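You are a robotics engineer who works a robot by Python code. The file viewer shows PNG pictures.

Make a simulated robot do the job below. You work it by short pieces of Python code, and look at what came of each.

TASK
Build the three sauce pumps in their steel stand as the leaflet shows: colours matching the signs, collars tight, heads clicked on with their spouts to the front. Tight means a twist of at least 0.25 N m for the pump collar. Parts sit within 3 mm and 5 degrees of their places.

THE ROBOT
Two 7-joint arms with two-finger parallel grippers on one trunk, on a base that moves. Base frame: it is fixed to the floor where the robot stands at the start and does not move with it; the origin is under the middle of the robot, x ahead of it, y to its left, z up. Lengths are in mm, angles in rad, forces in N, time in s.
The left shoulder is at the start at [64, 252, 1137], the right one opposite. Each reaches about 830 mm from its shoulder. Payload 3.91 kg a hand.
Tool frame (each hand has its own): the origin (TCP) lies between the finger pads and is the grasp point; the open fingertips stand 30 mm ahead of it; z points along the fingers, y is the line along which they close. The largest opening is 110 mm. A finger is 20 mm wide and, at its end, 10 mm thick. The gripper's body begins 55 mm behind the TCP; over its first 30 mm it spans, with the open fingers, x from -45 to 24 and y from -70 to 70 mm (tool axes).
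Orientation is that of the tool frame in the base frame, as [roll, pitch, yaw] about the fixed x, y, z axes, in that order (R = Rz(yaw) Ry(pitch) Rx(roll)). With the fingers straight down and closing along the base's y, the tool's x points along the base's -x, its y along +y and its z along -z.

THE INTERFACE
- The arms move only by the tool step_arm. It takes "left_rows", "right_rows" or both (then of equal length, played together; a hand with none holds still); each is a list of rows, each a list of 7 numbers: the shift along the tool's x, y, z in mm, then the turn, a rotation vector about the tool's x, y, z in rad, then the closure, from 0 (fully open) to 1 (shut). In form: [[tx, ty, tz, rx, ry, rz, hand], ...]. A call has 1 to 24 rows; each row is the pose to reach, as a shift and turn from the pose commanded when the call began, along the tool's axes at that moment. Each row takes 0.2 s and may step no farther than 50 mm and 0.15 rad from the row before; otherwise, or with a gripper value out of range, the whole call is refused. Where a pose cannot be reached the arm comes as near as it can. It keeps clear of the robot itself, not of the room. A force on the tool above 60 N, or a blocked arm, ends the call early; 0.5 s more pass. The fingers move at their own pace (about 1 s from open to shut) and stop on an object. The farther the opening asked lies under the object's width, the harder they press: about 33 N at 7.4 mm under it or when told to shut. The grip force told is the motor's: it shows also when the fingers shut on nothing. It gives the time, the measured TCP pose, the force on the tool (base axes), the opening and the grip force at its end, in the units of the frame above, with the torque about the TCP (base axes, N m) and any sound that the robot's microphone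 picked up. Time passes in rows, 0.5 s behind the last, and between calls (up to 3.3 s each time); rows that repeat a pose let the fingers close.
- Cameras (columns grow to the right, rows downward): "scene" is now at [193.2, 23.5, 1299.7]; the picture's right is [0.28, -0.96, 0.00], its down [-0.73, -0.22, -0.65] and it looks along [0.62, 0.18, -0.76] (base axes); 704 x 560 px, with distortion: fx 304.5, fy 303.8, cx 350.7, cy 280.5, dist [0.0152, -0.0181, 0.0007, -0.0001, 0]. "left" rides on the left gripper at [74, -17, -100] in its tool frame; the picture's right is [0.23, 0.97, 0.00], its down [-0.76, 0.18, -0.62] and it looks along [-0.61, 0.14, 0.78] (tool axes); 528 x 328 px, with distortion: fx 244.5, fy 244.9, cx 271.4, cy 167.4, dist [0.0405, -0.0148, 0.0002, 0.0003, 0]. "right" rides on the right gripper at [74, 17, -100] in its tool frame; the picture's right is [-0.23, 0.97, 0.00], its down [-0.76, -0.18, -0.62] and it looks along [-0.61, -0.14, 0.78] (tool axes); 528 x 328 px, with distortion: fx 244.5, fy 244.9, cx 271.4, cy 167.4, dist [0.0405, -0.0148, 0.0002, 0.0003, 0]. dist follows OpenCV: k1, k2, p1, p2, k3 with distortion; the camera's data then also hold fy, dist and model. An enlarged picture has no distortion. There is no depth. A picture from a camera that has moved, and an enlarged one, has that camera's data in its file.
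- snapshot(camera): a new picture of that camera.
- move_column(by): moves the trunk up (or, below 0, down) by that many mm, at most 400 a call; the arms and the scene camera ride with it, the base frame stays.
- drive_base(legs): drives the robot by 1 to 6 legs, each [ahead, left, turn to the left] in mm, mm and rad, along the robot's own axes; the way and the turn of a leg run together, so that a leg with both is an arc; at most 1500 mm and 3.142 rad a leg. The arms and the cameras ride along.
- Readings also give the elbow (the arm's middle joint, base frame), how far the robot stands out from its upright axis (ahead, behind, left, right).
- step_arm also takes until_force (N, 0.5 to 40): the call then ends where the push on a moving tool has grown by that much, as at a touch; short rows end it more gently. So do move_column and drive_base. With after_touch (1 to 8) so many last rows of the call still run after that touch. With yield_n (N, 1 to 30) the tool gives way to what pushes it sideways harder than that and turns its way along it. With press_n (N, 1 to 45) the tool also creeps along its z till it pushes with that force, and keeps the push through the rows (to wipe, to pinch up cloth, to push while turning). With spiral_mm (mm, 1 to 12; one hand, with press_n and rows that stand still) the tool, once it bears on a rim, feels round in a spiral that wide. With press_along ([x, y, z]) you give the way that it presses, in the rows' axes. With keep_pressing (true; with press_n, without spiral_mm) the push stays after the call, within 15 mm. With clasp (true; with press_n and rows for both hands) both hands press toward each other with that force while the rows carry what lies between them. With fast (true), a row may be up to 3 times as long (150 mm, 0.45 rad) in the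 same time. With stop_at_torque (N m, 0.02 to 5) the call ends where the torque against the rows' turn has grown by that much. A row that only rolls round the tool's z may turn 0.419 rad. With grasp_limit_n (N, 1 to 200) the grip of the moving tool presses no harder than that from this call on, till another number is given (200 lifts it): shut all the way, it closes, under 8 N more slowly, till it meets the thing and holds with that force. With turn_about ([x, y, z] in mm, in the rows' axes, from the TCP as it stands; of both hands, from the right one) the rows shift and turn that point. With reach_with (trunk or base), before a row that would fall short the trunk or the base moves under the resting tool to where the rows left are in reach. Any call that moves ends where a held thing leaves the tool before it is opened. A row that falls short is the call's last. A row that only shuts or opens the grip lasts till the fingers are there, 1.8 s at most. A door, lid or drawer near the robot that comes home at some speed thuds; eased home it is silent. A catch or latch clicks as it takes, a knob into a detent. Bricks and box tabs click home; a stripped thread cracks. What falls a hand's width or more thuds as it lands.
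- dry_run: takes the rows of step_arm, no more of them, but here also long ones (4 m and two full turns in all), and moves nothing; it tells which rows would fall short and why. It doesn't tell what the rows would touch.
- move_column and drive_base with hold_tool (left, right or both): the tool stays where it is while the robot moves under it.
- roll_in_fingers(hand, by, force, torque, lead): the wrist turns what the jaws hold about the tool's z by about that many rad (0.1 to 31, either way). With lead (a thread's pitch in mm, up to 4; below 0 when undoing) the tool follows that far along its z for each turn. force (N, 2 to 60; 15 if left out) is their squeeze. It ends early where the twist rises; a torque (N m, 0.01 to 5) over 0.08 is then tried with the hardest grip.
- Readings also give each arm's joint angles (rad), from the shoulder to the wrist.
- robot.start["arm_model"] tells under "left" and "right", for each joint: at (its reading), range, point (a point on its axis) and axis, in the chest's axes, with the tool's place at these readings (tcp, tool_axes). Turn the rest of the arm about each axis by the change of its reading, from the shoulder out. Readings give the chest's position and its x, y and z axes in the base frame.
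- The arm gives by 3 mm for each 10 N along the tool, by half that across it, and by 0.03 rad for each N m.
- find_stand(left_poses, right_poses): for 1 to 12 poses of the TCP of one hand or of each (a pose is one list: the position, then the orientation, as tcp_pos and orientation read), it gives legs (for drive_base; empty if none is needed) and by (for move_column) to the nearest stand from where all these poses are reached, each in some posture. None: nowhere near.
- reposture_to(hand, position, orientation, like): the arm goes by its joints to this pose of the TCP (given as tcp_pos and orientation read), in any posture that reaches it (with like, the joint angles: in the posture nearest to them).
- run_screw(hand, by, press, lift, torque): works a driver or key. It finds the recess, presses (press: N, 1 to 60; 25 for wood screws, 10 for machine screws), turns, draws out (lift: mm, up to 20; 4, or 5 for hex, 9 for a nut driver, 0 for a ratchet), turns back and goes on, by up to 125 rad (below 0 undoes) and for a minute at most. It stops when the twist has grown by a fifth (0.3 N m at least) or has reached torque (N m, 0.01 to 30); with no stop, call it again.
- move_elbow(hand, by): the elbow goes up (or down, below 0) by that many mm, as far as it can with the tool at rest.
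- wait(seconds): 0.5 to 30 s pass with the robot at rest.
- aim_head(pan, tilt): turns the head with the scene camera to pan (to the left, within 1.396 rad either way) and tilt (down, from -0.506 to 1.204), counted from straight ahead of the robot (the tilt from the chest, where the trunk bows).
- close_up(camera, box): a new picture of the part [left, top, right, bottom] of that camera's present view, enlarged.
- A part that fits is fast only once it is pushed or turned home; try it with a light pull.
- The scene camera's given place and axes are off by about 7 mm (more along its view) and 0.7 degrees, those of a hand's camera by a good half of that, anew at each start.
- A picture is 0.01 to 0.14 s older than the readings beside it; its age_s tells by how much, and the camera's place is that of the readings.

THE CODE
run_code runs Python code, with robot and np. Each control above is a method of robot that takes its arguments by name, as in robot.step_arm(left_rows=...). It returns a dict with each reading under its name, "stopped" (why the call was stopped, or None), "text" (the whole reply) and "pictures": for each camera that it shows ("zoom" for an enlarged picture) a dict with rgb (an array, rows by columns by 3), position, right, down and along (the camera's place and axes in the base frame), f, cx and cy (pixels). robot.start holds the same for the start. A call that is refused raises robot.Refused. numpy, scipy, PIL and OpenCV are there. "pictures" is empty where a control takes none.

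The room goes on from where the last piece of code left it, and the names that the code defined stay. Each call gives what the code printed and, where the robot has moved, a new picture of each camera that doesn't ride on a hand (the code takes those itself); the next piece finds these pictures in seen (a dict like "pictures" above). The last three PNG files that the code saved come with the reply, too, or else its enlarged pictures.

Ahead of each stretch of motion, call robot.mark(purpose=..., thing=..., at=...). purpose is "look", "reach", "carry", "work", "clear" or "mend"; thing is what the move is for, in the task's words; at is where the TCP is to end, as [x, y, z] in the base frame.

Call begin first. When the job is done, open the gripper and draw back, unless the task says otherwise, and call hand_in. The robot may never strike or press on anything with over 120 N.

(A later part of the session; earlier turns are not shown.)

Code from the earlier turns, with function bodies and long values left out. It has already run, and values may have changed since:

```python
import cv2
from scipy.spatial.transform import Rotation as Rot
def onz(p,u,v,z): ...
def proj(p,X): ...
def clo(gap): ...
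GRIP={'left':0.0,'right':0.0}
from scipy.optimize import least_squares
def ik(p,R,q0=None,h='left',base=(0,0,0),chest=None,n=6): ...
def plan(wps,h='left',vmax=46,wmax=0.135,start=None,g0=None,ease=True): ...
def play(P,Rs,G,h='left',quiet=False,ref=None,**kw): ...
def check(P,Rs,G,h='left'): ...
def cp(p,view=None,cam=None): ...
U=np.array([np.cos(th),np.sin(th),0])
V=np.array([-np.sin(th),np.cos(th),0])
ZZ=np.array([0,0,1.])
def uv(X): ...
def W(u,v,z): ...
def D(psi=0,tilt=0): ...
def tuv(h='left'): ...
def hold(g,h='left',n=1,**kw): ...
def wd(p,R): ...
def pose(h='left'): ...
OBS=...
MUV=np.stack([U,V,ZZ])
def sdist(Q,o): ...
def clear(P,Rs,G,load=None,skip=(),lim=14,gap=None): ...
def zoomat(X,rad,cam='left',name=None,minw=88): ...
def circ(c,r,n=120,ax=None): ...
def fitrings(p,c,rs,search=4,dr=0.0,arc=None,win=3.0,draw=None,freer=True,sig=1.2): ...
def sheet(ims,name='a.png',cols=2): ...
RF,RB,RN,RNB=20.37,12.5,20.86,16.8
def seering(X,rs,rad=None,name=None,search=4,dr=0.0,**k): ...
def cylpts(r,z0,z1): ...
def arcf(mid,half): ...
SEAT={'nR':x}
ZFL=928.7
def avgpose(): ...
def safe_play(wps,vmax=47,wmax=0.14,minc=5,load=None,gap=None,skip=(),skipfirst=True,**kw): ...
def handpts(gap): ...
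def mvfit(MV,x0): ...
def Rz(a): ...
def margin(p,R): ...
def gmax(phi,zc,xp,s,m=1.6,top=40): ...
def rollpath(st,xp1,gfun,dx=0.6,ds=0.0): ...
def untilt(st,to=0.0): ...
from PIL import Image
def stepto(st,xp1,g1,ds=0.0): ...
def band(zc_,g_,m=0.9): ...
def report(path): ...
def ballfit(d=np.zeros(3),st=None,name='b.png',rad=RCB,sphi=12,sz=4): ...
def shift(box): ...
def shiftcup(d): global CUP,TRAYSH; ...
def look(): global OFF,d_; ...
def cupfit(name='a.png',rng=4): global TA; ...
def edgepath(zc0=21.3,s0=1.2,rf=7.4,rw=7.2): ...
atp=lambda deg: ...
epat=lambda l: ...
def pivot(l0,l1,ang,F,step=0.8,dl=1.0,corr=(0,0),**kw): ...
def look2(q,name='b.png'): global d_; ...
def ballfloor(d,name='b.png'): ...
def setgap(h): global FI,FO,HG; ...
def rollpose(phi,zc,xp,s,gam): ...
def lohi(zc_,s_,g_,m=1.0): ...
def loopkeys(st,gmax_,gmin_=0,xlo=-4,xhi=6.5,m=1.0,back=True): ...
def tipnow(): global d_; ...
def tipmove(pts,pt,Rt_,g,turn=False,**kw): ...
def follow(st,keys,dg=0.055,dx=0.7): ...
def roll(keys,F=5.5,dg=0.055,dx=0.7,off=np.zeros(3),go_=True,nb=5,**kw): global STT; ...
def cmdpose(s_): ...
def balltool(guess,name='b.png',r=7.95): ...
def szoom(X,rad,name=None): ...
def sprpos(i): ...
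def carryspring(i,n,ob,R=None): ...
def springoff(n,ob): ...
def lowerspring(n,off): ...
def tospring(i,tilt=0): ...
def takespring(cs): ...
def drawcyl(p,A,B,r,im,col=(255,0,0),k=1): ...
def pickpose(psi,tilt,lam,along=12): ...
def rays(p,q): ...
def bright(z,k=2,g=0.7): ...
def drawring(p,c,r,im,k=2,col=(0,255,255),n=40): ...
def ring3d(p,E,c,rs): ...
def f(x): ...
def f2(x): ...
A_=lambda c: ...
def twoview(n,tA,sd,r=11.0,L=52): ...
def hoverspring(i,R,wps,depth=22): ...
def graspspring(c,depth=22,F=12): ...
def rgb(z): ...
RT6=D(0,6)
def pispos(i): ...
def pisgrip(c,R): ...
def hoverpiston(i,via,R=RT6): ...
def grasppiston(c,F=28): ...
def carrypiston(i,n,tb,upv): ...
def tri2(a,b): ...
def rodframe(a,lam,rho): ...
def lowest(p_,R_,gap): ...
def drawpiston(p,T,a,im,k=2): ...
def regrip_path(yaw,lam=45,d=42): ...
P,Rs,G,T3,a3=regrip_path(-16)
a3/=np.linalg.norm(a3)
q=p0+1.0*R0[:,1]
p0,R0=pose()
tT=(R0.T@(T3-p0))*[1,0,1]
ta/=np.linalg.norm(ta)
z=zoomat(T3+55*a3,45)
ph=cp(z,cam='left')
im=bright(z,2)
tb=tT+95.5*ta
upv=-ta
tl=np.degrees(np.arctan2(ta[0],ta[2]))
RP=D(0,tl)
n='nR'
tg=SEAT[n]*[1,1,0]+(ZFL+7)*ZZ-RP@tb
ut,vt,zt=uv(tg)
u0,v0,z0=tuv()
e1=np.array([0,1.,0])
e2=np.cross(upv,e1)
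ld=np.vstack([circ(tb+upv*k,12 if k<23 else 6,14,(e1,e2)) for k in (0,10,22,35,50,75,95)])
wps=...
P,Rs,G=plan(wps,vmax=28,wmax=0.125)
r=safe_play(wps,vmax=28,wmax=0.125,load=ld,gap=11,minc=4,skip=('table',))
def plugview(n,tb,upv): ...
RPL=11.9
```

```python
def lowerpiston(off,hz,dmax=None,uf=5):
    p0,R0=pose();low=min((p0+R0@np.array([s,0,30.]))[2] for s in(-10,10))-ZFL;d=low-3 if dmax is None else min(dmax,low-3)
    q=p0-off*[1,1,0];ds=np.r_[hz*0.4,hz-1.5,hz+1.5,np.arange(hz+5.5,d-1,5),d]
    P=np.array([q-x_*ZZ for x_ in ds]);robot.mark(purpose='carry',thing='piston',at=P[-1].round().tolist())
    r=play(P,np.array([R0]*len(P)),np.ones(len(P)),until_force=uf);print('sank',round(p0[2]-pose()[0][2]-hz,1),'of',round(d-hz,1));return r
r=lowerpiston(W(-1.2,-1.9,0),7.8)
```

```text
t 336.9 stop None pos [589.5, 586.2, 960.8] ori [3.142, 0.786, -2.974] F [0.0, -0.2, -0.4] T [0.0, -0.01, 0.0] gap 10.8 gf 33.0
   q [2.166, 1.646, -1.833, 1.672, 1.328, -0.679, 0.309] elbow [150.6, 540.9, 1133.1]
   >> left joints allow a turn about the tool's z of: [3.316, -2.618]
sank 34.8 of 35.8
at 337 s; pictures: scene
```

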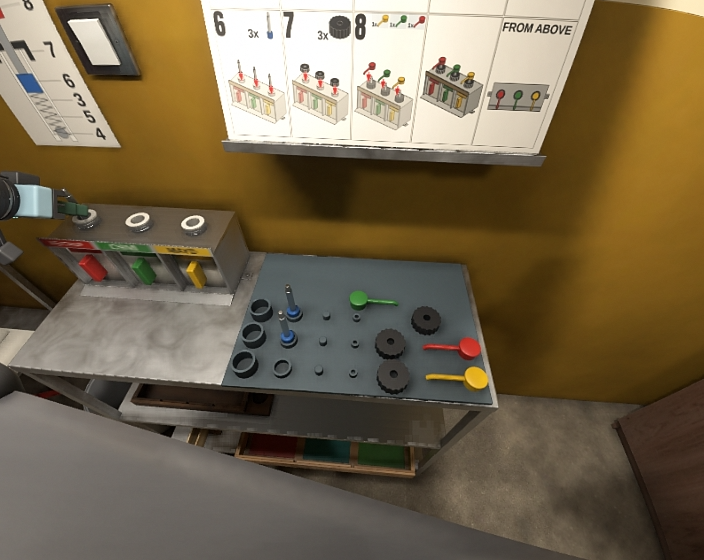

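```python
robot.mark(purpose='clear',thing='piston',at=pose()[0].round().tolist())
hold(clo(26),n=2)
N_=SEAT['nR']*[1,1,0]+ZFL*ZZ
z=zoomat(N_+22*ZZ,34);ph=cp(z,cam='left');im=bright(z,2)
for h_ in range(0,61,10): drawring(ph,N_+h_*ZZ,5.7,im,n=20)
Image.fromarray(im).save('a.png')
```

```text
t 337.6 stop None pos [589.5, 586.2, 960.7] ori [3.142, 0.786, -2.974] F [-0.2, -0.2, -0.5] T [-0.03, -0.01, 0.0] gap 25.8 gf 0.1
   q [2.164, 1.646, -1.833, 1.672, 1.328, -0.679, 0.309] elbow [150.6, 540.9, 1133.1]
   >> left joints allow a turn about the tool's z of: [3.316, -2.618]
at 338 s; pictures: scene, a.png
```

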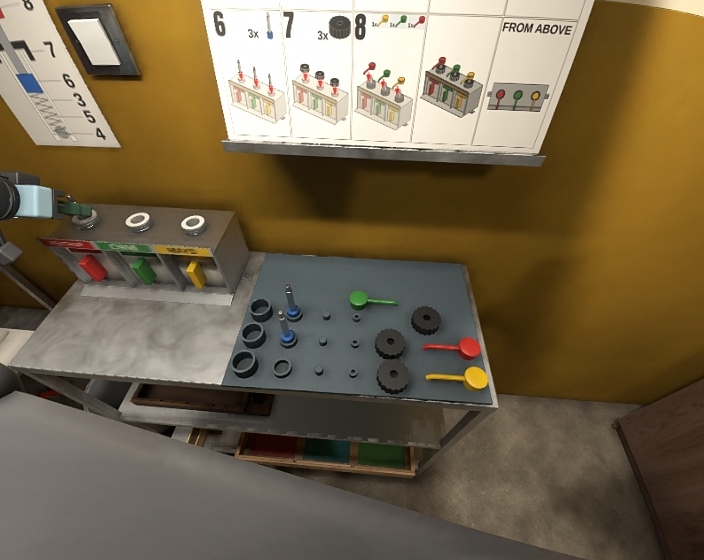

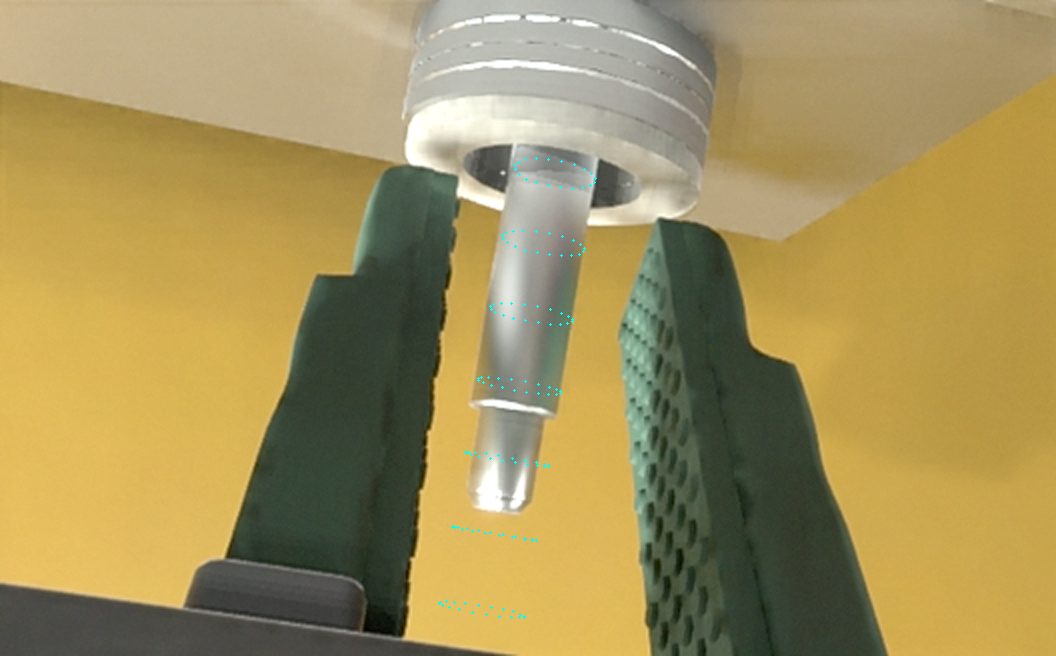

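```python
def addrod(k,n): u_,v_,_=uv(SEAT[n]);OBS['rod%d'%k]=('c',u_,v_,6,925,977)
addrod(2,'nR')
def hoverpiston(i,via,R=RT6,**kw):
    X=pispos(i);g_=pisgrip(X,R);robot.mark(purpose='reach',thing='piston',at=g_.round().tolist())
    safe_play(via+[(g_+16*ZZ,R,clo(34))],minc=5,**kw)
    c,z,E,im1=seering(X-13*ZZ,[5.7],search=2.5,freer=False,arc=[arcf(180,85)],rad=12)
    zz_=zoomat(X-45*ZZ,40);im=bright(zz_,1);drawcyl(cp(zz_,cam='left'),c,c-60*ZZ,5.7,im);drawcyl(cp(zz_,cam='left'),c-60*ZZ,c-82*ZZ,11.7,im)
    sheet([im1,im]);print(tuv());return c+13*ZZ
u0,v0,z0=tuv()
c=hoverpiston(1,[(W(u0-42,v0,z0+22),None,clo(30)),(W(590,380,990),D(0,34),None),(W(560,170,970),D(0,12),clo(34)),(W(538,66,938),RT6,None)])
```

```text
({('finger', 'neck2'): (6.6, 0), ('finger', 'rod2'): (6.5, 0), ('finger', 'pis1'): (10.5, 11)}, 'wrist dist', 333, 458) 13
t 340.7 stop None pos [518.6, 152.3, 899.2] ori [3.137, 0.102, -2.962] F [-0.1, -0.2, -0.7] T [0.0, 0.0, -0.03] gap 34.9 gf 0.0
   q [2.042, 0.833, -1.744, 2.138, 1.379, -1.424, 1.506] elbow [393.0, 434.1, 1135.4]
   >> left joints allow a turn about the tool's z of: [4.538, -1.571]
ring [539.4  60.7 870. ] [5.7] 0.05 [53]
[538.   60.4 898.8]
at 341 s; pictures: scene, a.png
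```

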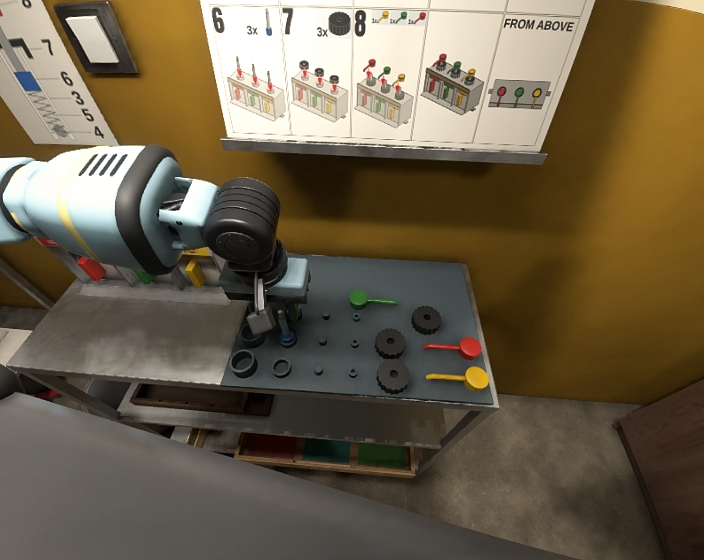

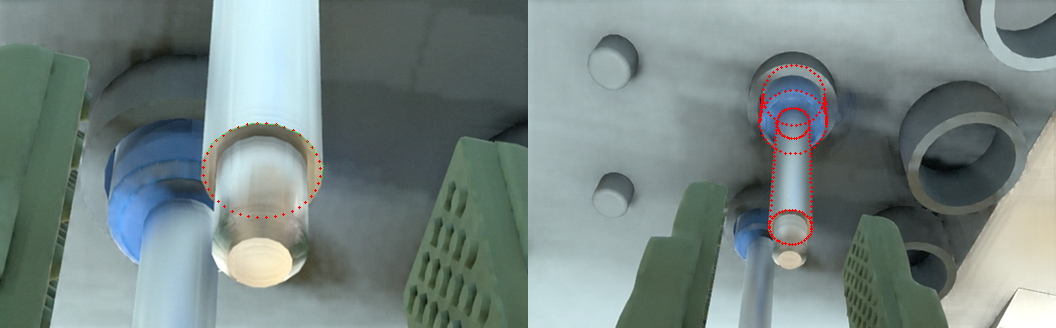

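```python
def pisgrip(c,R): return c-26*ZZ-R[:,2]*18
def grasppiston(c):
    p0,R0=pose();tg=pisgrip(c,R0);robot.mark(purpose='reach',thing='piston',at=tg.round().tolist())
    P=np.array([p0+(tg-p0)*[1,1,0.5],p0+(tg-p0)*[1,1,0.92],tg,tg]);r=play(P,np.array([R0]*4),np.array([clo(26),clo(20),clo(17),1.0]));assert 8.5<r['left_finger_gap']<12.2
    p0,R0=pose();c1,z,E,im1=seering(c-13*ZZ,[5.7],search=2,freer=False,arc=[arcf(180,80)],rad=12)
    upv=R0.T@ZZ*[1,0,1];t1=R0.T@(c1-p0)*[1,0,1];return t1-82*upv,upv
def carrypiston(i,n,tb,upv,R=RT6,vmax=28):
    for k in ('pis%d','pisb%d'): OBS.pop(k%i,None)
    p0,R0=pose();u_,v_,z_=uv(p0)
    Rn=Rot.align_vectors([ZZ],[R@upv])[0].as_matrix()@R
    tg=SEAT[n]*[1,1,0]+(ZFL+6)*ZZ-Rn@tb;ut,vt,zt=uv(tg)
    e1=np.array([0,1.,0]);e2=np.cross(upv,e1);ld=np.vstack([circ(tb+upv*k,12 if k<23 else 6,14,(e1,e2)) for k in (0,10,22,35,50)])
    wps=[(W(u_,v_+2,z_+36),None,None),(W(u_+2,v_+70,z_+62),None,None),(W(min(u_+25,596),max(205,vt-110),990),Rn,None),(W(ut-62,vt-20,zt+17),None,None),(W(ut-8,vt-2,zt+9),None,None),(tg,None,None)]
    P,Rs,G=plan(wps,vmax=vmax);k=P[:,2]>p0[2]+22;P=np.r_[[p0+5*ZZ,p0+14*ZZ],P[k]];Rs=np.r_[[R0,R0],Rs[k]];G=np.ones(len(P))
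    cl=clear(P,Rs,G,load=ld,gap=11,lim=20,skip=('pisc%d'%i,'mat','table'));ck=check(P,Rs,G);print(len(P),cl,ck)
    assert 'every row' in ck and all(v[0]>3.5 for v in cl[0].values())
    robot.mark(purpose='carry',thing='piston',at=tg.round().tolist())
    r=play(P,Rs,G);assert not r['stopped']
RPL=11.5
tb,upv=grasppiston(c);print(tb.round(1),upv.round(3))
carrypiston(1,'nG',tb,upv);o,ax,ch=plugview('nG',tb,upv)
```

```text
t 342.1 stop None pos [518.8, 151.8, 874.6] ori [3.137, 0.103, -2.971] F [-0.3, 0.3, 0.7] T [0.05, 0.03, 0.0] gap 11.1 gf 32.7
   q [1.991, 0.819, -1.78, 2.117, 1.318, -1.381, 1.504] elbow [396.0, 432.5, 1125.6]
   >> left joints allow a turn about the tool's z of: [4.538, -1.571]
ring [539.3  59.2 870. ] [5.7] 0.06 [46]
[ 7.1  0.  86.5] [-0.103  0.    -0.995]
19 ({('load', 'sign'): (18.5, 14), ('load', 'neck1'): (4.7, 18)}, 'wrist dist', 344, 536) every row is in reach
t 346.4 stop None pos [622.0, 482.5, 1020.0] ori [3.141, 0.103, -2.961] F [-0.5, -0.8, 0.0] T [-0.03, 0.05, 0.0] gap 11.1 gf 33.0
   q [2.232, 1.182, -1.649, 1.361, 1.587, -1.595, 0.356] elbow [296.9, 503.9, 1171.0]
   >> left joints allow a turn about the tool's z of: [3.316, -2.618]
plug - bore: predicted [-1.1  3.2  3.6] seen [-1.52  2.87  6.02] lean deg [-2.1 -0.3] dr -0.44 fit 0.46 rings 0.06 0.01
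at 346 s; pictures: scene, a.png
```

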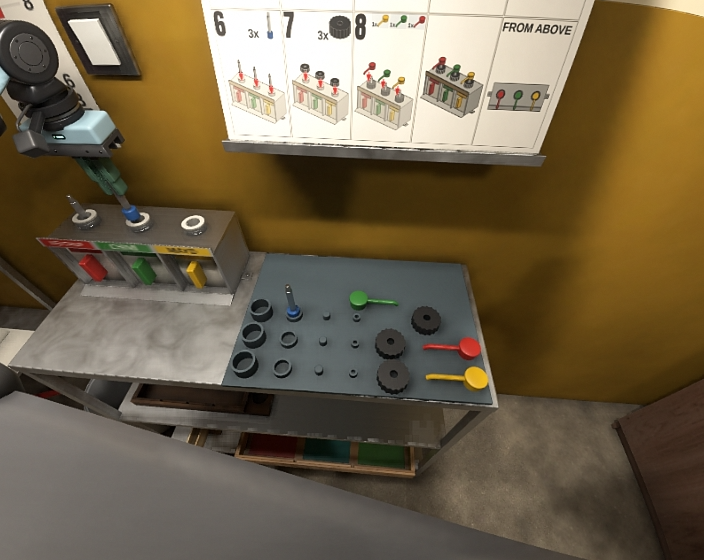

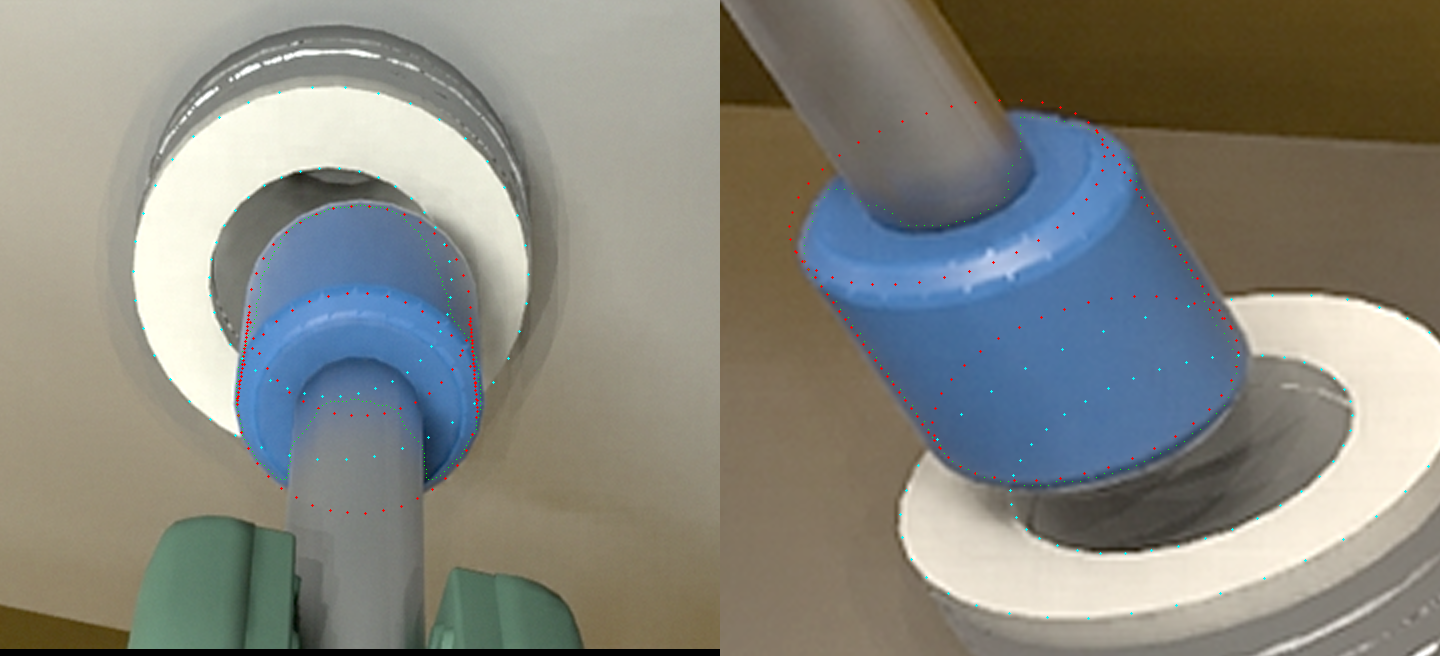

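```python
r=lowerpiston(W(-1.4,3.0,0),4.5,dmax=4.5+47)
def rodcheck(n):
    N_=SEAT[n]*[1,1,0]+ZFL*ZZ;zs,ps=szoom(N_+22*ZZ,34);im=bright(zs,2)
    c,_,_,_=fitrings(ps,N_,[RF],search=3,arc=[arcf(235,100)],freer=False)
    drawring(ps,c+33*ZZ,5.7,im,n=20);drawring(ps,c+47*ZZ,3,im,n=12);Image.fromarray(im[250:850,350:1050]).save('b.png')
if not r['stopped']:
    robot.mark(purpose='clear',thing='piston',at=pose()[0].round().tolist());hold(clo(26),n=1);rodcheck('nG');addrod(1,'nG')
```

```text
t 349.4 stop None pos [622.9, 478.9, 967.8] ori [3.139, 0.103, -2.961] F [-1.0, 0.9, -0.4] T [0.02, -0.02, -0.01] gap 11.1 gf 33.2
   q [2.126, 1.192, -1.656, 1.393, 1.566, -1.485, 0.38] elbow [296.7, 504.1, 1151.3]
   >> left joints allow a turn about the tool's z of: [3.316, -2.618]
sank 47.6 of 47.0
t 350.0 stop None pos [622.9, 478.8, 967.6] ori [-3.139, 0.105, -2.962] F [-0.6, 0.2, -0.1] T [0.01, 0.02, -0.02] gap 25.9 gf 0.1
   q [2.124, 1.194, -1.655, 1.391, 1.569, -1.482, 0.377] elbow [297.7, 506.1, 1155.4]
   >> left joints allow a turn about the tool's z of: [3.316, -2.618]
at 350 s; pictures: scene, b.png
```

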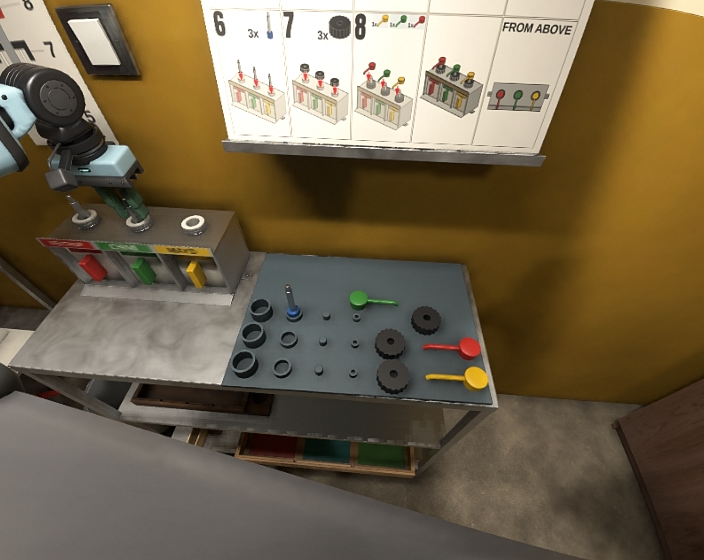

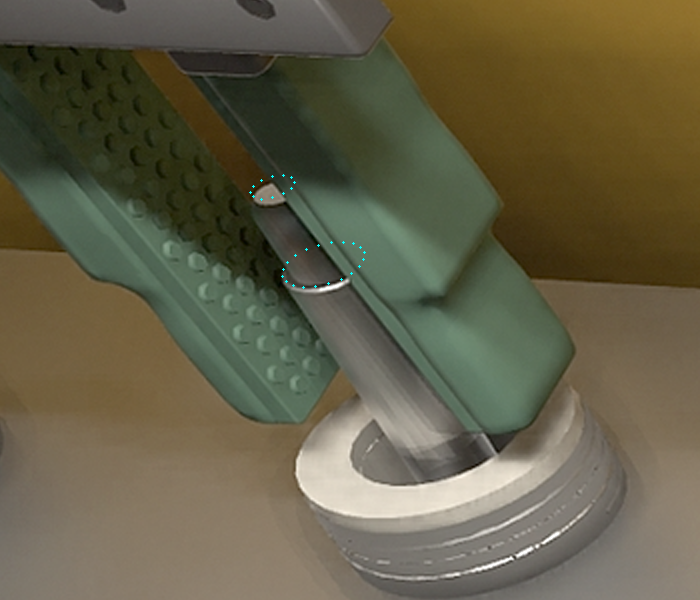

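```python
u0,v0,z0=tuv()
c=hoverpiston(2,[(W(u0-34,v0,z0+14),None,clo(30)),(W(615,290,985),None,None),(W(594,160,962),RT6,clo(34)),(W(594,66,940),RT6,None)])
assert np.linalg.norm(c-pispos(2))<3
tb,upv=grasppiston(c);print(tb.round(1),upv.round(3))
carrypiston(2,'nY',tb,upv);o,ax,ch=plugview('nY',tb,upv)
```

```text
({('finger', 'neck1'): (10.7, 0), ('finger', 'rod1'): (6.8, 0), ('finger', 'pis2'): (8.7, 8)}, 'wrist dist', 395, 509) 10
t 352.5 stop None pos [576.2, 163.8, 891.9] ori [3.139, 0.104, -2.966] F [0.0, 0.1, 0.1] T [0.03, 0.01, 0.01] gap 33.7 gf 0.0
   q [2.004, 0.784, -1.735, 1.915, 1.393, -1.384, 1.332] elbow [403.1, 424.7, 1134.8]
   >> left joints allow a turn about the tool's z of: [4.363, -1.745]
ring [597.1  60.3 870. ] [5.7] 0.06 [55]
[596.1  60.3 893. ]
t 353.7 stop None pos [573.8, 163.2, 873.9] ori [3.139, 0.104, -2.968] F [-0.2, -0.5, 0.1] T [-0.01, 0.03, 0.02] gap 11.0 gf 32.7
   q [1.969, 0.78, -1.747, 1.908, 1.356, -1.358, 1.337] elbow [404.0, 420.3, 1124.7]
   >> left joints allow a turn about the tool's z of: [4.363, -1.745]
ring [596.4  60.7 870. ] [5.7] 0.08 [42]
[ 6.6  0.  85.8] [-0.104  0.    -0.995]
15 ({('load', 'sign'): (9.8, 10), ('load', 'neck0'): (4.7, 14)}, 'wrist dist', 395, 508) every row is in reach
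t 357.2 stop None pos [642.6, 373.4, 1019.8] ori [-3.139, 0.105, -2.968] F [-0.6, 0.9, -1.8] T [0.01, 0.02, -0.02] gap 11.0 gf 32.6
   q [2.208, 1.047, -1.623, 1.508, 1.593, -1.59, 0.632] elbow [333.2, 482.1, 1173.2]
   >> left joints allow a turn about the tool's z of: [3.491, -2.269]
plug - bore: predicted [0.4 0.6 4.3] seen [-0.23  0.6   6.81] lean deg [-2.4 -1.8] dr -0.63 fit 0.56 rings 0.05 0.08
at 357 s; pictures: scene, a.png
```

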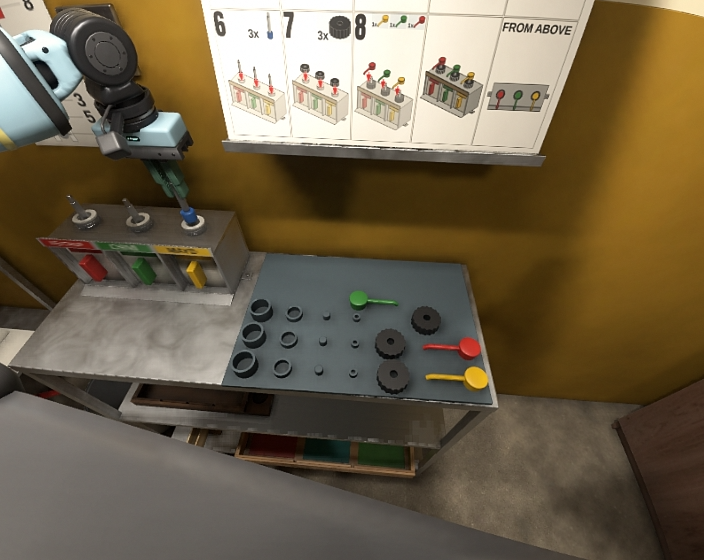

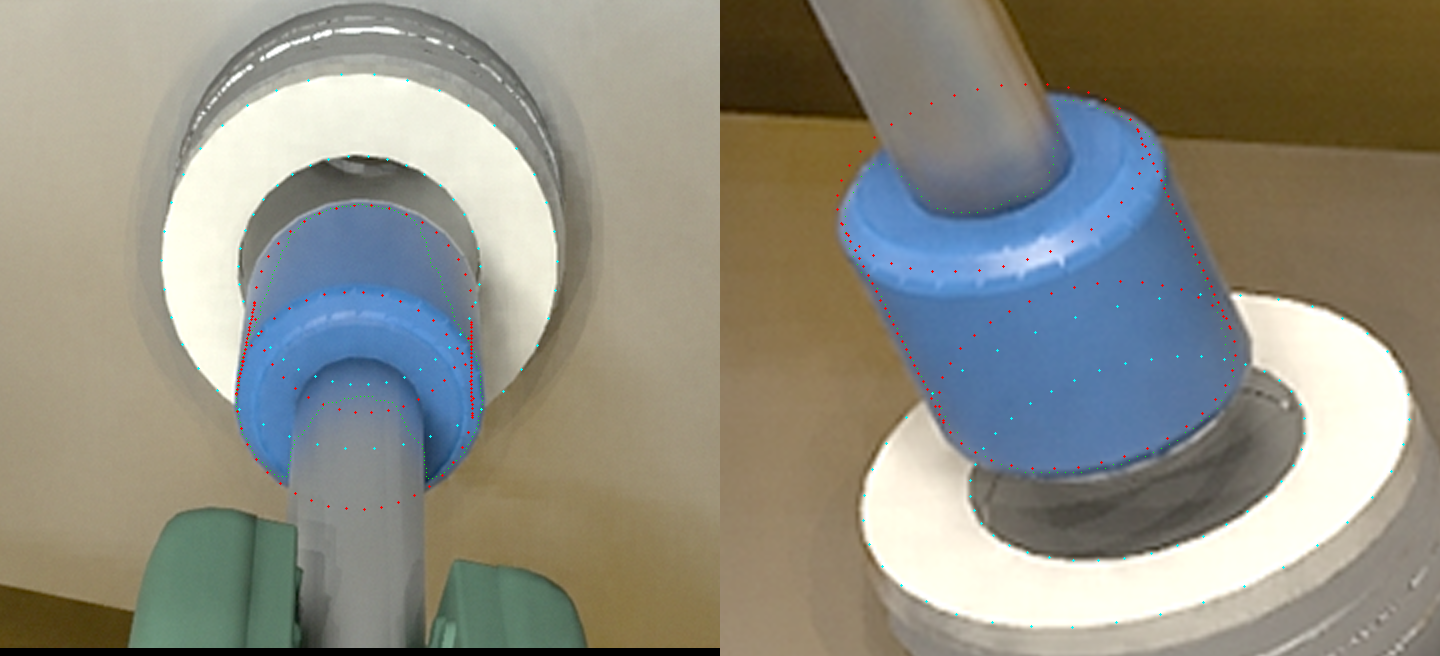

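```python
r=lowerpiston(W(0.2,0.5,0),5,dmax=5+47)
assert not r['stopped']
robot.mark(purpose='clear',thing='piston',at=pose()[0].round().tolist());hold(clo(26),n=1);rodcheck('nY');addrod(0,'nY')
z=robot.close_up(camera='scene',box=[345,282,495,401])['pictures']['zoom'];ZC1=z;Image.fromarray(bright(z,2,0.6)).save('a.png')
```

```text
t 360.3 stop None pos [641.6, 373.1, 966.8] ori [-3.139, 0.103, -2.968] F [-1.2, 0.0, 0.2] T [0.01, -0.02, 0.03] gap 11.0 gf 33.1
   q [2.129, 1.056, -1.67, 1.529, 1.56, -1.475, 0.646] elbow [336.6, 483.3, 1158.6]
   >> left joints allow a turn about the tool's z of: [3.491, -2.269]
sank 47.9 of 47
t 360.8 stop None pos [641.5, 373.2, 966.9] ori [-3.139, 0.103, -2.968] F [0.0, 0.4, 0.0] T [-0.02, -0.02, 0.01] gap 25.8 gf 0.1
   q [2.129, 1.056, -1.67, 1.529, 1.559, -1.475, 0.646] elbow [336.6, 483.3, 1158.6]
   >> left joints allow a turn about the tool's z of: [3.491, -2.269]
at 361 s; pictures: scene, b.png, a.png
```

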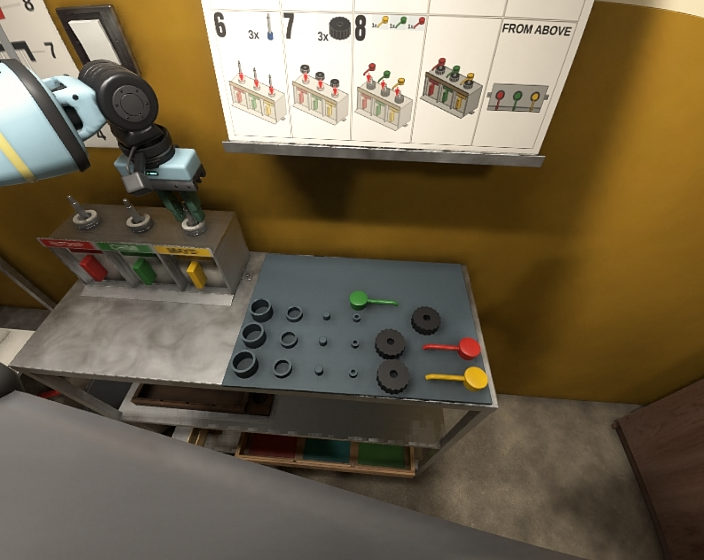

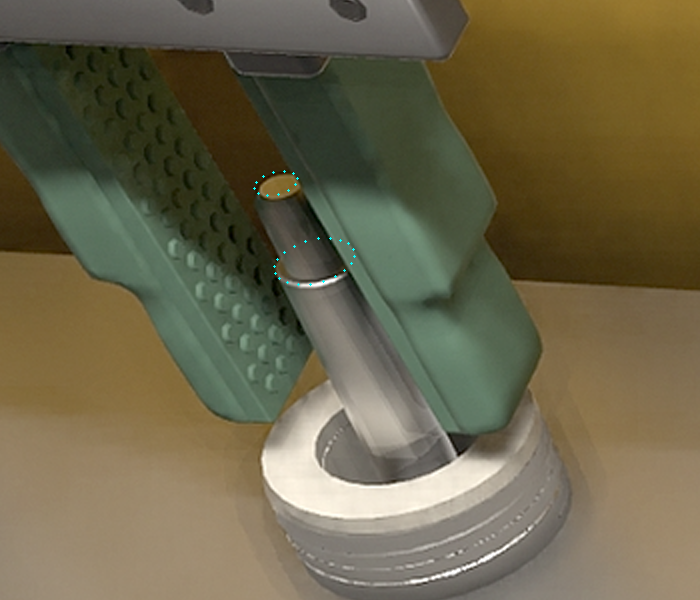

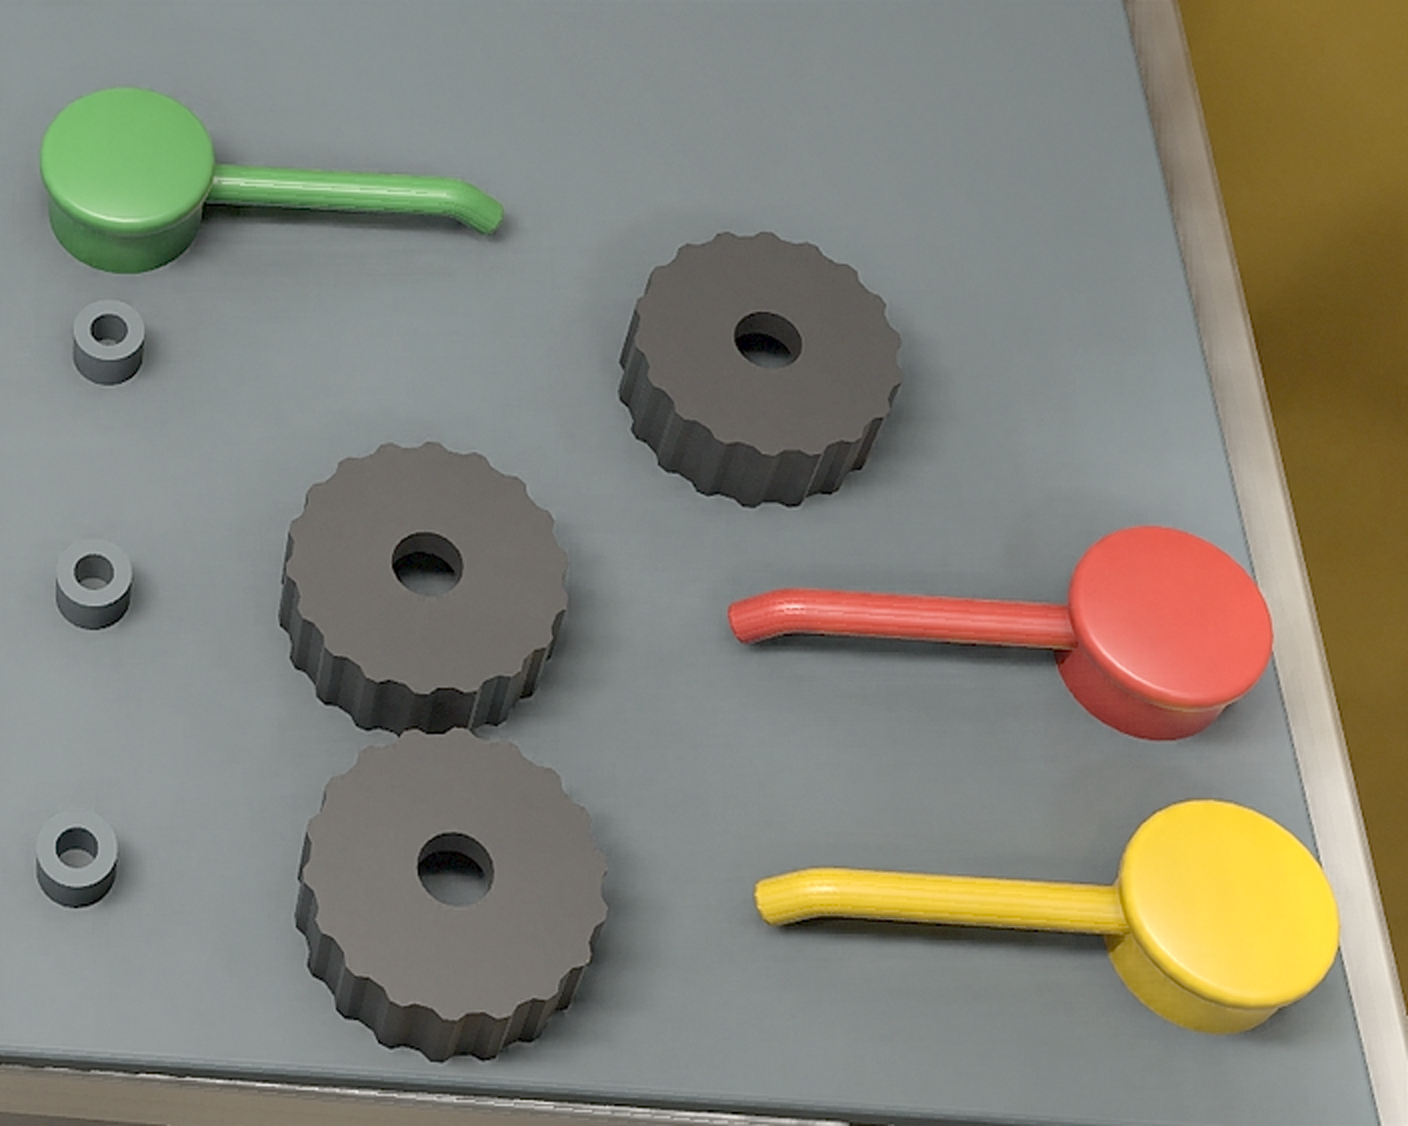

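```python
ps=cp(ZC1,cam='scene');COL={}
for zt in (807,809,811):
    out=[]
    for i,(a,b) in enumerate(((455,869),(427,564),(768,339))):
        X=onz(ps,a/2,b/2,zt);c,r_,E,rms=fitrings(ps,X,[7.0],search=1.5,dr=1.0);out.append((uv(c),r_.round(2),round(rms,2)))
    print(zt,out)
# flute edges seen both at top and bottom give the height
for (a,b),(c_,d_) in (((820,452),(797,505)),((757,451),(750,506)),((483,1016),(484,1058)),((440,1021),(438,1061)),((465,692),(458,732))):
    B=onz(ps,c_/2,d_/2,788);o,dd=rays(ps,np.array([[a/2,b/2]]));dd=dd[0];t=((B-o)[:2]@dd[:2])/(dd[:2]@dd[:2]);print('top z',(o+t*dd)[2].round(1),uv(B))
im=bright(ZC1,2,0.6)
for i,(a,b) in enumerate(((455,869),(427,564),(768,339))):
    X=onz(ps,a/2,b/2,808);c,r_,E,rms=fitrings(ps,X,[7.0],search=1.5,dr=1.0);COL[i]=c
    drawring(ps,c,r_[0],im);drawring(ps,c,28,im,col=(255,0,0),n=72);drawring(ps,c-20*ZZ,28,im,col=(255,255,0),n=72)
Image.fromarray(im[180:1100,220:980]).save('a.png')
```

```text
807 [(array([ 479.8, -133.1,  807. ]), array([6.92]), 0.08), (array([ 541.1, -128.7,  807. ]), array([6.89]), 0.09), (array([ 598.2, -199.1,  807. ]), array([6.86]), 0.09)]
809 [(array([ 479. , -132.9,  809. ]), array([6.89]), 0.09), (array([ 540. , -128.5,  809. ]), array([6.87]), 0.05), (array([ 596.9, -198.6,  809. ]), array([6.84]), 0.1)]
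811 [(array([ 478.1, -132.6,  811. ]), array([6.86]), 0.08), (array([ 538.9, -128.3,  811. ]), array([6.84]), 0.05), (array([ 595.6, -198.1,  811. ]), array([6.82]), 0.1)]
top z 809.1 [ 570.9 -206.6  788. ]
top z 807.8 [ 569.9 -197.   788. ]
top z 805.8 [ 453.  -140.1  788. ]
top z 805.9 [ 451.8 -131.9  788. ]
top z 804.6 [ 515.5 -136.5  788. ]
at 361 s; pictures: a.png
```

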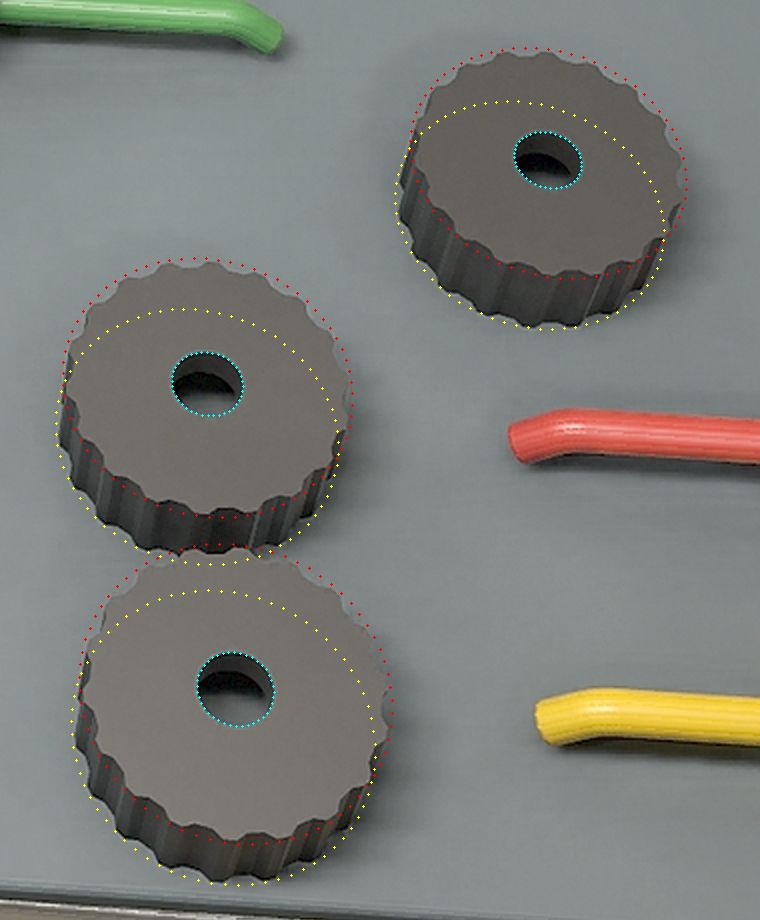

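```python
N_=SEAT['nG']*[1,1,0]+ZFL*ZZ;zs,ps=szoom(N_,30);c,_,_,_=fitrings(ps,N_,[RF],search=3,arc=[arcf(235,100)],freer=False)
A=np.radians(np.arange(150,300,0.25));Zs_=np.arange(931,909,-0.08)
X=np.array([[c[0]+20.9*(np.cos(a)*U[0]+np.sin(a)*V[0]),c[1]+20.9*(np.cos(a)*U[1]+np.sin(a)*V[1]),z_] for z_ in Zs_ for a in A]);q=proj(ps,X).astype(np.float32).reshape(len(Zs_),len(A),2)
un=cv2.remap(zs['rgb'],q[...,0],q[...,1],cv2.INTER_CUBIC);un=cv2.resize((255*(un/un.max())**0.8).astype(np.uint8),None,fx=2,fy=2)
for z_ in range(910,931,2): y_=int((931-z_)/0.08*2);cv2.line(un,(0,y_),(14,y_),(255,0,0),1);cv2.putText(un,str(z_),(16,y_+4),0,0.4,(255,0,0))
Image.fromarray(un).save('a.png')
def clear1(p_,R_,gap,load=None,lim=20,skip=()):
    d=handpts(gap);res={}
    if load is not None: d['load']=load
    for k,pts in d.items():
        Q=(p_+pts@R_.T)@MUV.T
        for n_,o_ in OBS.items():
            s=sdist(Q,o_)
            if s<lim and n_ not in skip: res[(k,n_)]=round(float(s),1)
    return res
for psi in (-150,-135,-120,-105,105,120,135,150): print(psi,clear1(SEAT['nG']*[1,1,0]+953*ZZ,D(psi,0),63,skip=('stand','neck1')))
print([(n,ik(SEAT[n]*[1,1,0]+1022*ZZ,D(40,0)),wd(SEAT[n]*[1,1,0]+1022*ZZ,D(40,0))) for n in ('nR','nG','nY')])
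for i in range(3): print(uv(COL[i]),ik(COL[i]+17*ZZ,D(0,0)),wd(COL[i]+17*ZZ,D(0,0)))
```

```text
-150 {('cam', 'wall'): -15.6, ('wrist', 'switch'): 16.7}
-135 {('cam', 'wall'): 3.2, ('wrist', 'switch'): 16.4}
-120 {('wrist', 'switch'): 17.5}
-105 {('finger', 'sign'): 18.9, ('wrist', 'switch'): 16.5}
105 {('finger', 'sign'): 18.9, ('cam', 'wall'): 9.1, ('wrist', 'switch'): 16.4}
120 {('cam', 'wall'): -11.2, ('wrist', 'switch'): 17.5}
135 {('cam', 'wall'): -25.1, ('wrist', 'switch'): 16.5}
150 {('cam', 'wall'): -31.6, ('wrist', 'switch'): 16.6}
[('nR', (array([ 2.29,  1.1 , -1.79,  0.89,  1.65, -1.66,  0.65]), 0.0, array([ 317.,  491., 1182.])), 602), ('nG', (array([ 2.31,  1.09, -1.79,  1.23,  1.68, -1.64,  1.  ]), 0.0, array([ 319.,  489., 1186.])), 556), ('nY', (array([ 2.33,  0.97, -1.82,  1.38,  1.74, -1.6 ,  1.27]), 0.0, array([ 351.,  464., 1198.])), 530)]
[ 479.4 -133.   808. ] (array([ 1.86,  0.23, -1.77,  1.77,  1.36, -1.38,  1.76]), 0.0, array([ 470.,  252., 1080.])) 449
[ 540.6 -128.6  808. ] (array([ 1.86,  0.24, -1.74,  1.59,  1.4 , -1.37,  1.56]), 0.0, array([ 470.,  256., 1081.])) 489
[ 597.6 -198.9  808. ] (array([ 1.83, -0.02, -1.67,  1.1 ,  1.43, -1.4 ,  1.31]), 0.0, array([ 470.,  169., 1073.])) 576
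at 361 s; pictures: a.png
```

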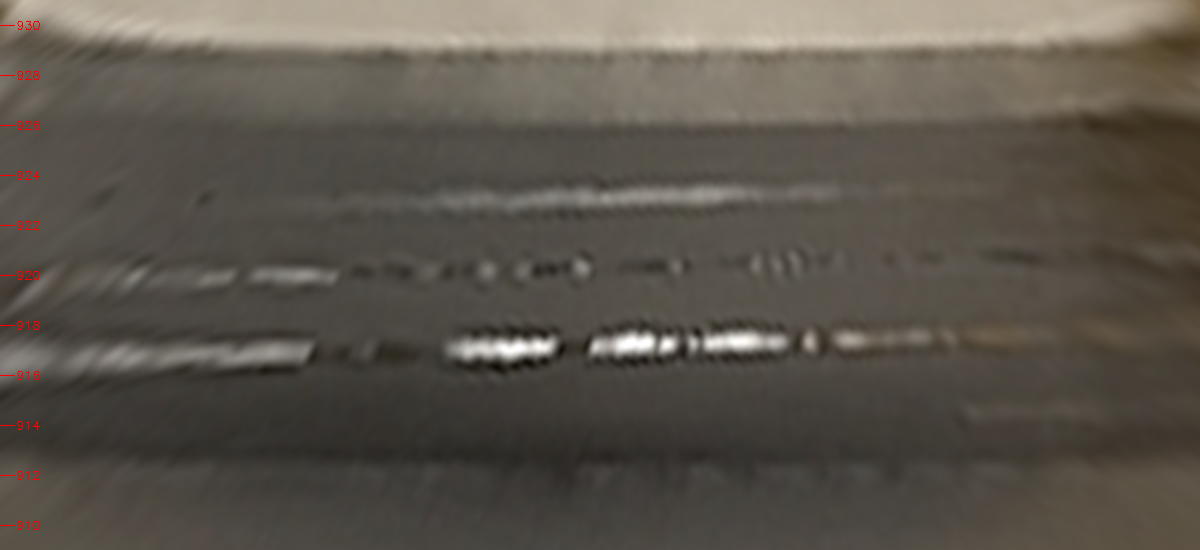

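```python
ZCT=808.0;RCH=6.88;RCO=27.3
for i in range(3): u_,v_,_=uv(COL[i]);OBS['col%d'%i]=('c',u_,v_,27.5,780,808.5)
OBS['spY']=('b',478,492,-255,-186,780,808);OBS['spR']=('b',534,548,-255,-186,780,808);OBS['spG']=('b',626,640,-146,-80,780,808)
R00=D(0,0)
def hovercollar(i,via):
    X=COL[i];robot.mark(purpose='reach',thing='collar',at=(X+17*ZZ).round().tolist())
    safe_play(via+[(X+37*ZZ,R00,clo(68))],minc=5)
    c,z,E,im1=seering(X,[RCH],search=3,freer=False,rad=30);p=cp(z,cam='left');im=bright(z,2,0.6);drawring(p,c,RCH,im);drawring(p,c,RCO,im,n=72);drawring(p,c-20*ZZ,RCO,im,n=72,col=(255,255,0));Image.fromarray(im).save('a.png')
    print(tuv());return c
u0,v0,z0=tuv()
c=hovercollar(0,[(W(u0-34,v0,z0+14),None,clo(32)),(W(595,190,975),None,clo(50)),(W(530,20,925),R00,clo(68)),(W(483,-120,875),None,None)])
```

```text
({('finger', 'neck0'): (9.5, 0), ('finger', 'rod0'): (7.7, 0), ('finger', 'col0'): (9.2, 12), ('finger', 'spY'): (11.4, 12)}, 'wrist dist', 376, 483) 13
t 363.8 stop None pos [493.0, -48.7, 844.9] ori [-3.139, -0.001, -2.97] F [-0.1, -0.1, -0.7] T [-0.02, -0.02, 0.02] gap 67.6 gf 0.1
   q [1.916, 0.227, -1.765, 1.81, 1.407, -1.384, 1.778] elbow [475.4, 253.7, 1099.4]
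   >> left joints allow a turn about the tool's z of: [4.712, -1.222]
ring [ 479.1 -133.9  808. ] [6.88] 0.06 [113]
[ 477.6 -132.9  846.1]
at 364 s; pictures: scene, a.png
```

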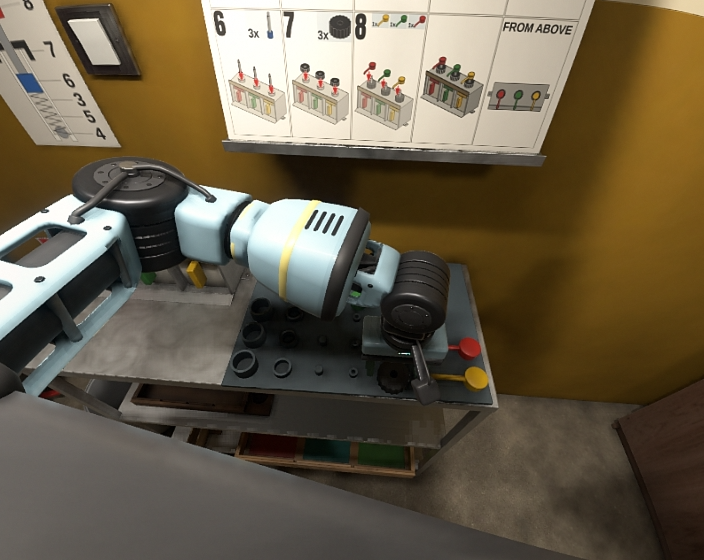

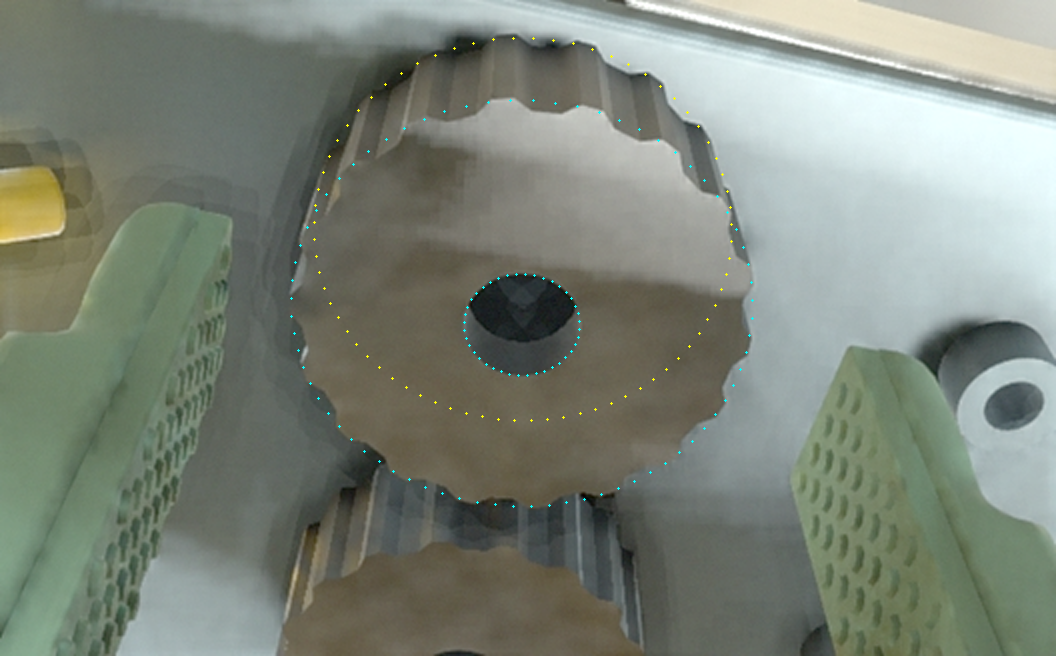

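```python
def graspcollar(c):
    p0,R0=pose();tg=c+17*ZZ;robot.mark(purpose='reach',thing='collar',at=tg.round().tolist())
    P=np.array([p0+(tg-p0)*[1,1,0.35],p0+(tg-p0)*[1,1,0.85],tg,tg]);r=play(P,np.array([R00]*4),np.array([clo(66),clo(63),clo(61),1.0]));assert 50<r['left_finger_gap']<56
    p0,R0=pose();c1,z,E,im1=seering(c,[RCH],search=3,freer=False,rad=30,name='c.png');tc=R0.T@(c1-p0);upv=R0.T@ZZ;print('hole in tool',tc.round(2),'up',upv.round(3));return tc,upv
tc,upv=graspcollar(c)
def carrycollar(i,n,tc,upv,vmax=34):
    OBS.pop('col%d'%i,None);p0,R0=pose();u_,v_,z_=uv(p0)
    tg=SEAT[n]*[1,1,0]+(976+7+20)*ZZ-R00@tc;ut,vt,zt=uv(tg)
    ld=np.vstack([cylpts(27.5,tc[2],tc[2]+20.5),cylpts(14,tc[2]+20,tc[2]+20.5),cylpts(3,tc[2]+20,tc[2]+20.5)])+tc*[1,1,0]
    um=min(u_,560)
    wps=[(W(u_-(u_-um)*0.1,v_+3,z_+30),None,None),(W(um,v_+70,z_+48),None,None),(W(um+8,110,895),None,None),(W(585,max(215,vt-130),975),R00,None),(W(ut-58,vt-22,zt+6),None,None),(W(ut-8,vt-2,zt+5),None,None),(tg,None,None)]
    P,Rs,G=plan(wps,vmax=vmax);cl=clear(P,Rs,G,load=ld,gap=54,lim=20,skip=('mat','table'));ck=check(P,Rs,G);print(len(P),cl,ck)
    assert 'every row' in ck and all(v[0]>3.5 for v in cl[0].values())
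    robot.mark(purpose='carry',thing='collar',at=tg.round().tolist())
    r=play(P,Rs,G);assert not r['stopped']
def collarview(n,tc):
    p1,R1=pose();N_=SEAT[n]*[1,1,0]+ZFL*ZZ
    c1,z,E,im1=seering(p1+R1@tc,[RCH],search=2,freer=False,rad=14)
    c2,z,E,im2=seering(N_,[RF,RB],search=3,freer=False,arc=[arcf(180,65),arcf(180,35)],rad=26)
    tc2=R1.T@(c1-p1);bot=c1+20*R1[:,2];off=(bot-c2)*[1,1,0];print('hole in tool',tc2.round(2),'collar - neck',uv(off),'bottom above flange',round(bot[2]-ZFL,1),'lean',np.degrees(uv(R1[:,2]*100)[:2]/100).round(2))
    zs,ps=szoom(N_+40*ZZ,55);cs_,_,_,_=fitrings(ps,N_,[RF],search=3,arc=[arcf(235,100)],freer=False);im=bright(zs,1);B=cs_+bot-c2
    drawring(ps,B,RCO,im,k=1,col=(255,0,0),n=60);drawring(ps,B+20*ZZ,RCO,im,k=1,col=(255,0,0),n=60);drawring(ps,cs_,RF,im,k=1)
    sheet([np.vstack([im1,im2]),im]);return off,bot[2]-ZFL,c2
carrycollar(0,'nR',tc,upv);off,hz,cn=collarview('nR',tc)
```

```text
t 365.5 stop None pos [493.8, -48.2, 823.9] ori [-3.139, -0.001, -2.97] F [1.1, -0.4, 1.0] T [0.0, 0.03, 0.01] gap 53.8 gf 32.8
   q [1.878, 0.22, -1.785, 1.778, 1.368, -1.36, 1.766] elbow [474.7, 252.1, 1082.7]
   >> left joints allow a turn about the tool's z of: [4.712, -1.222]
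ring [ 478.4 -132.7  808. ] [6.88] 0.06 [113]
hole in tool [ 0.82 -0.02 15.82] up [ 0.    -0.001 -1.   ]
23 ({('finger', 'post0'): (19.9, 0), ('finger', 'spY'): (16.7, 0), ('load', 'col1'): (8.1, 0), ('load', 'rod2'): (5.5, 22)}, 'wrist dist', 318, 603) every row is in reach
t 370.5 stop None pos [607.7, 587.0, 1021.3] ori [3.138, -0.002, -2.964] F [1.0, -0.5, 0.0] T [0.02, 0.0, 0.01] gap 53.8 gf 32.7
   q [2.18, 1.114, -1.597, 0.902, 1.55, -1.703, -0.037] elbow [318.5, 492.7, 1173.9]
   >> left joints allow a turn about the tool's z of: [2.967, -2.967]
ring [ 700.8  473.8 1005.4] [6.88] 0.06 [118]
ring [702.2 473.7 928.7] [20.37 12.5 ] 0.05 [40, 23]
hole in tool [ 6.800e-01 -1.000e-02  1.582e+01] collar - neck [-1.4  0.1  0. ] bottom above flange 56.7 lean [-0.11  0.23]
at 371 s; pictures: scene, c.png, a.png
```

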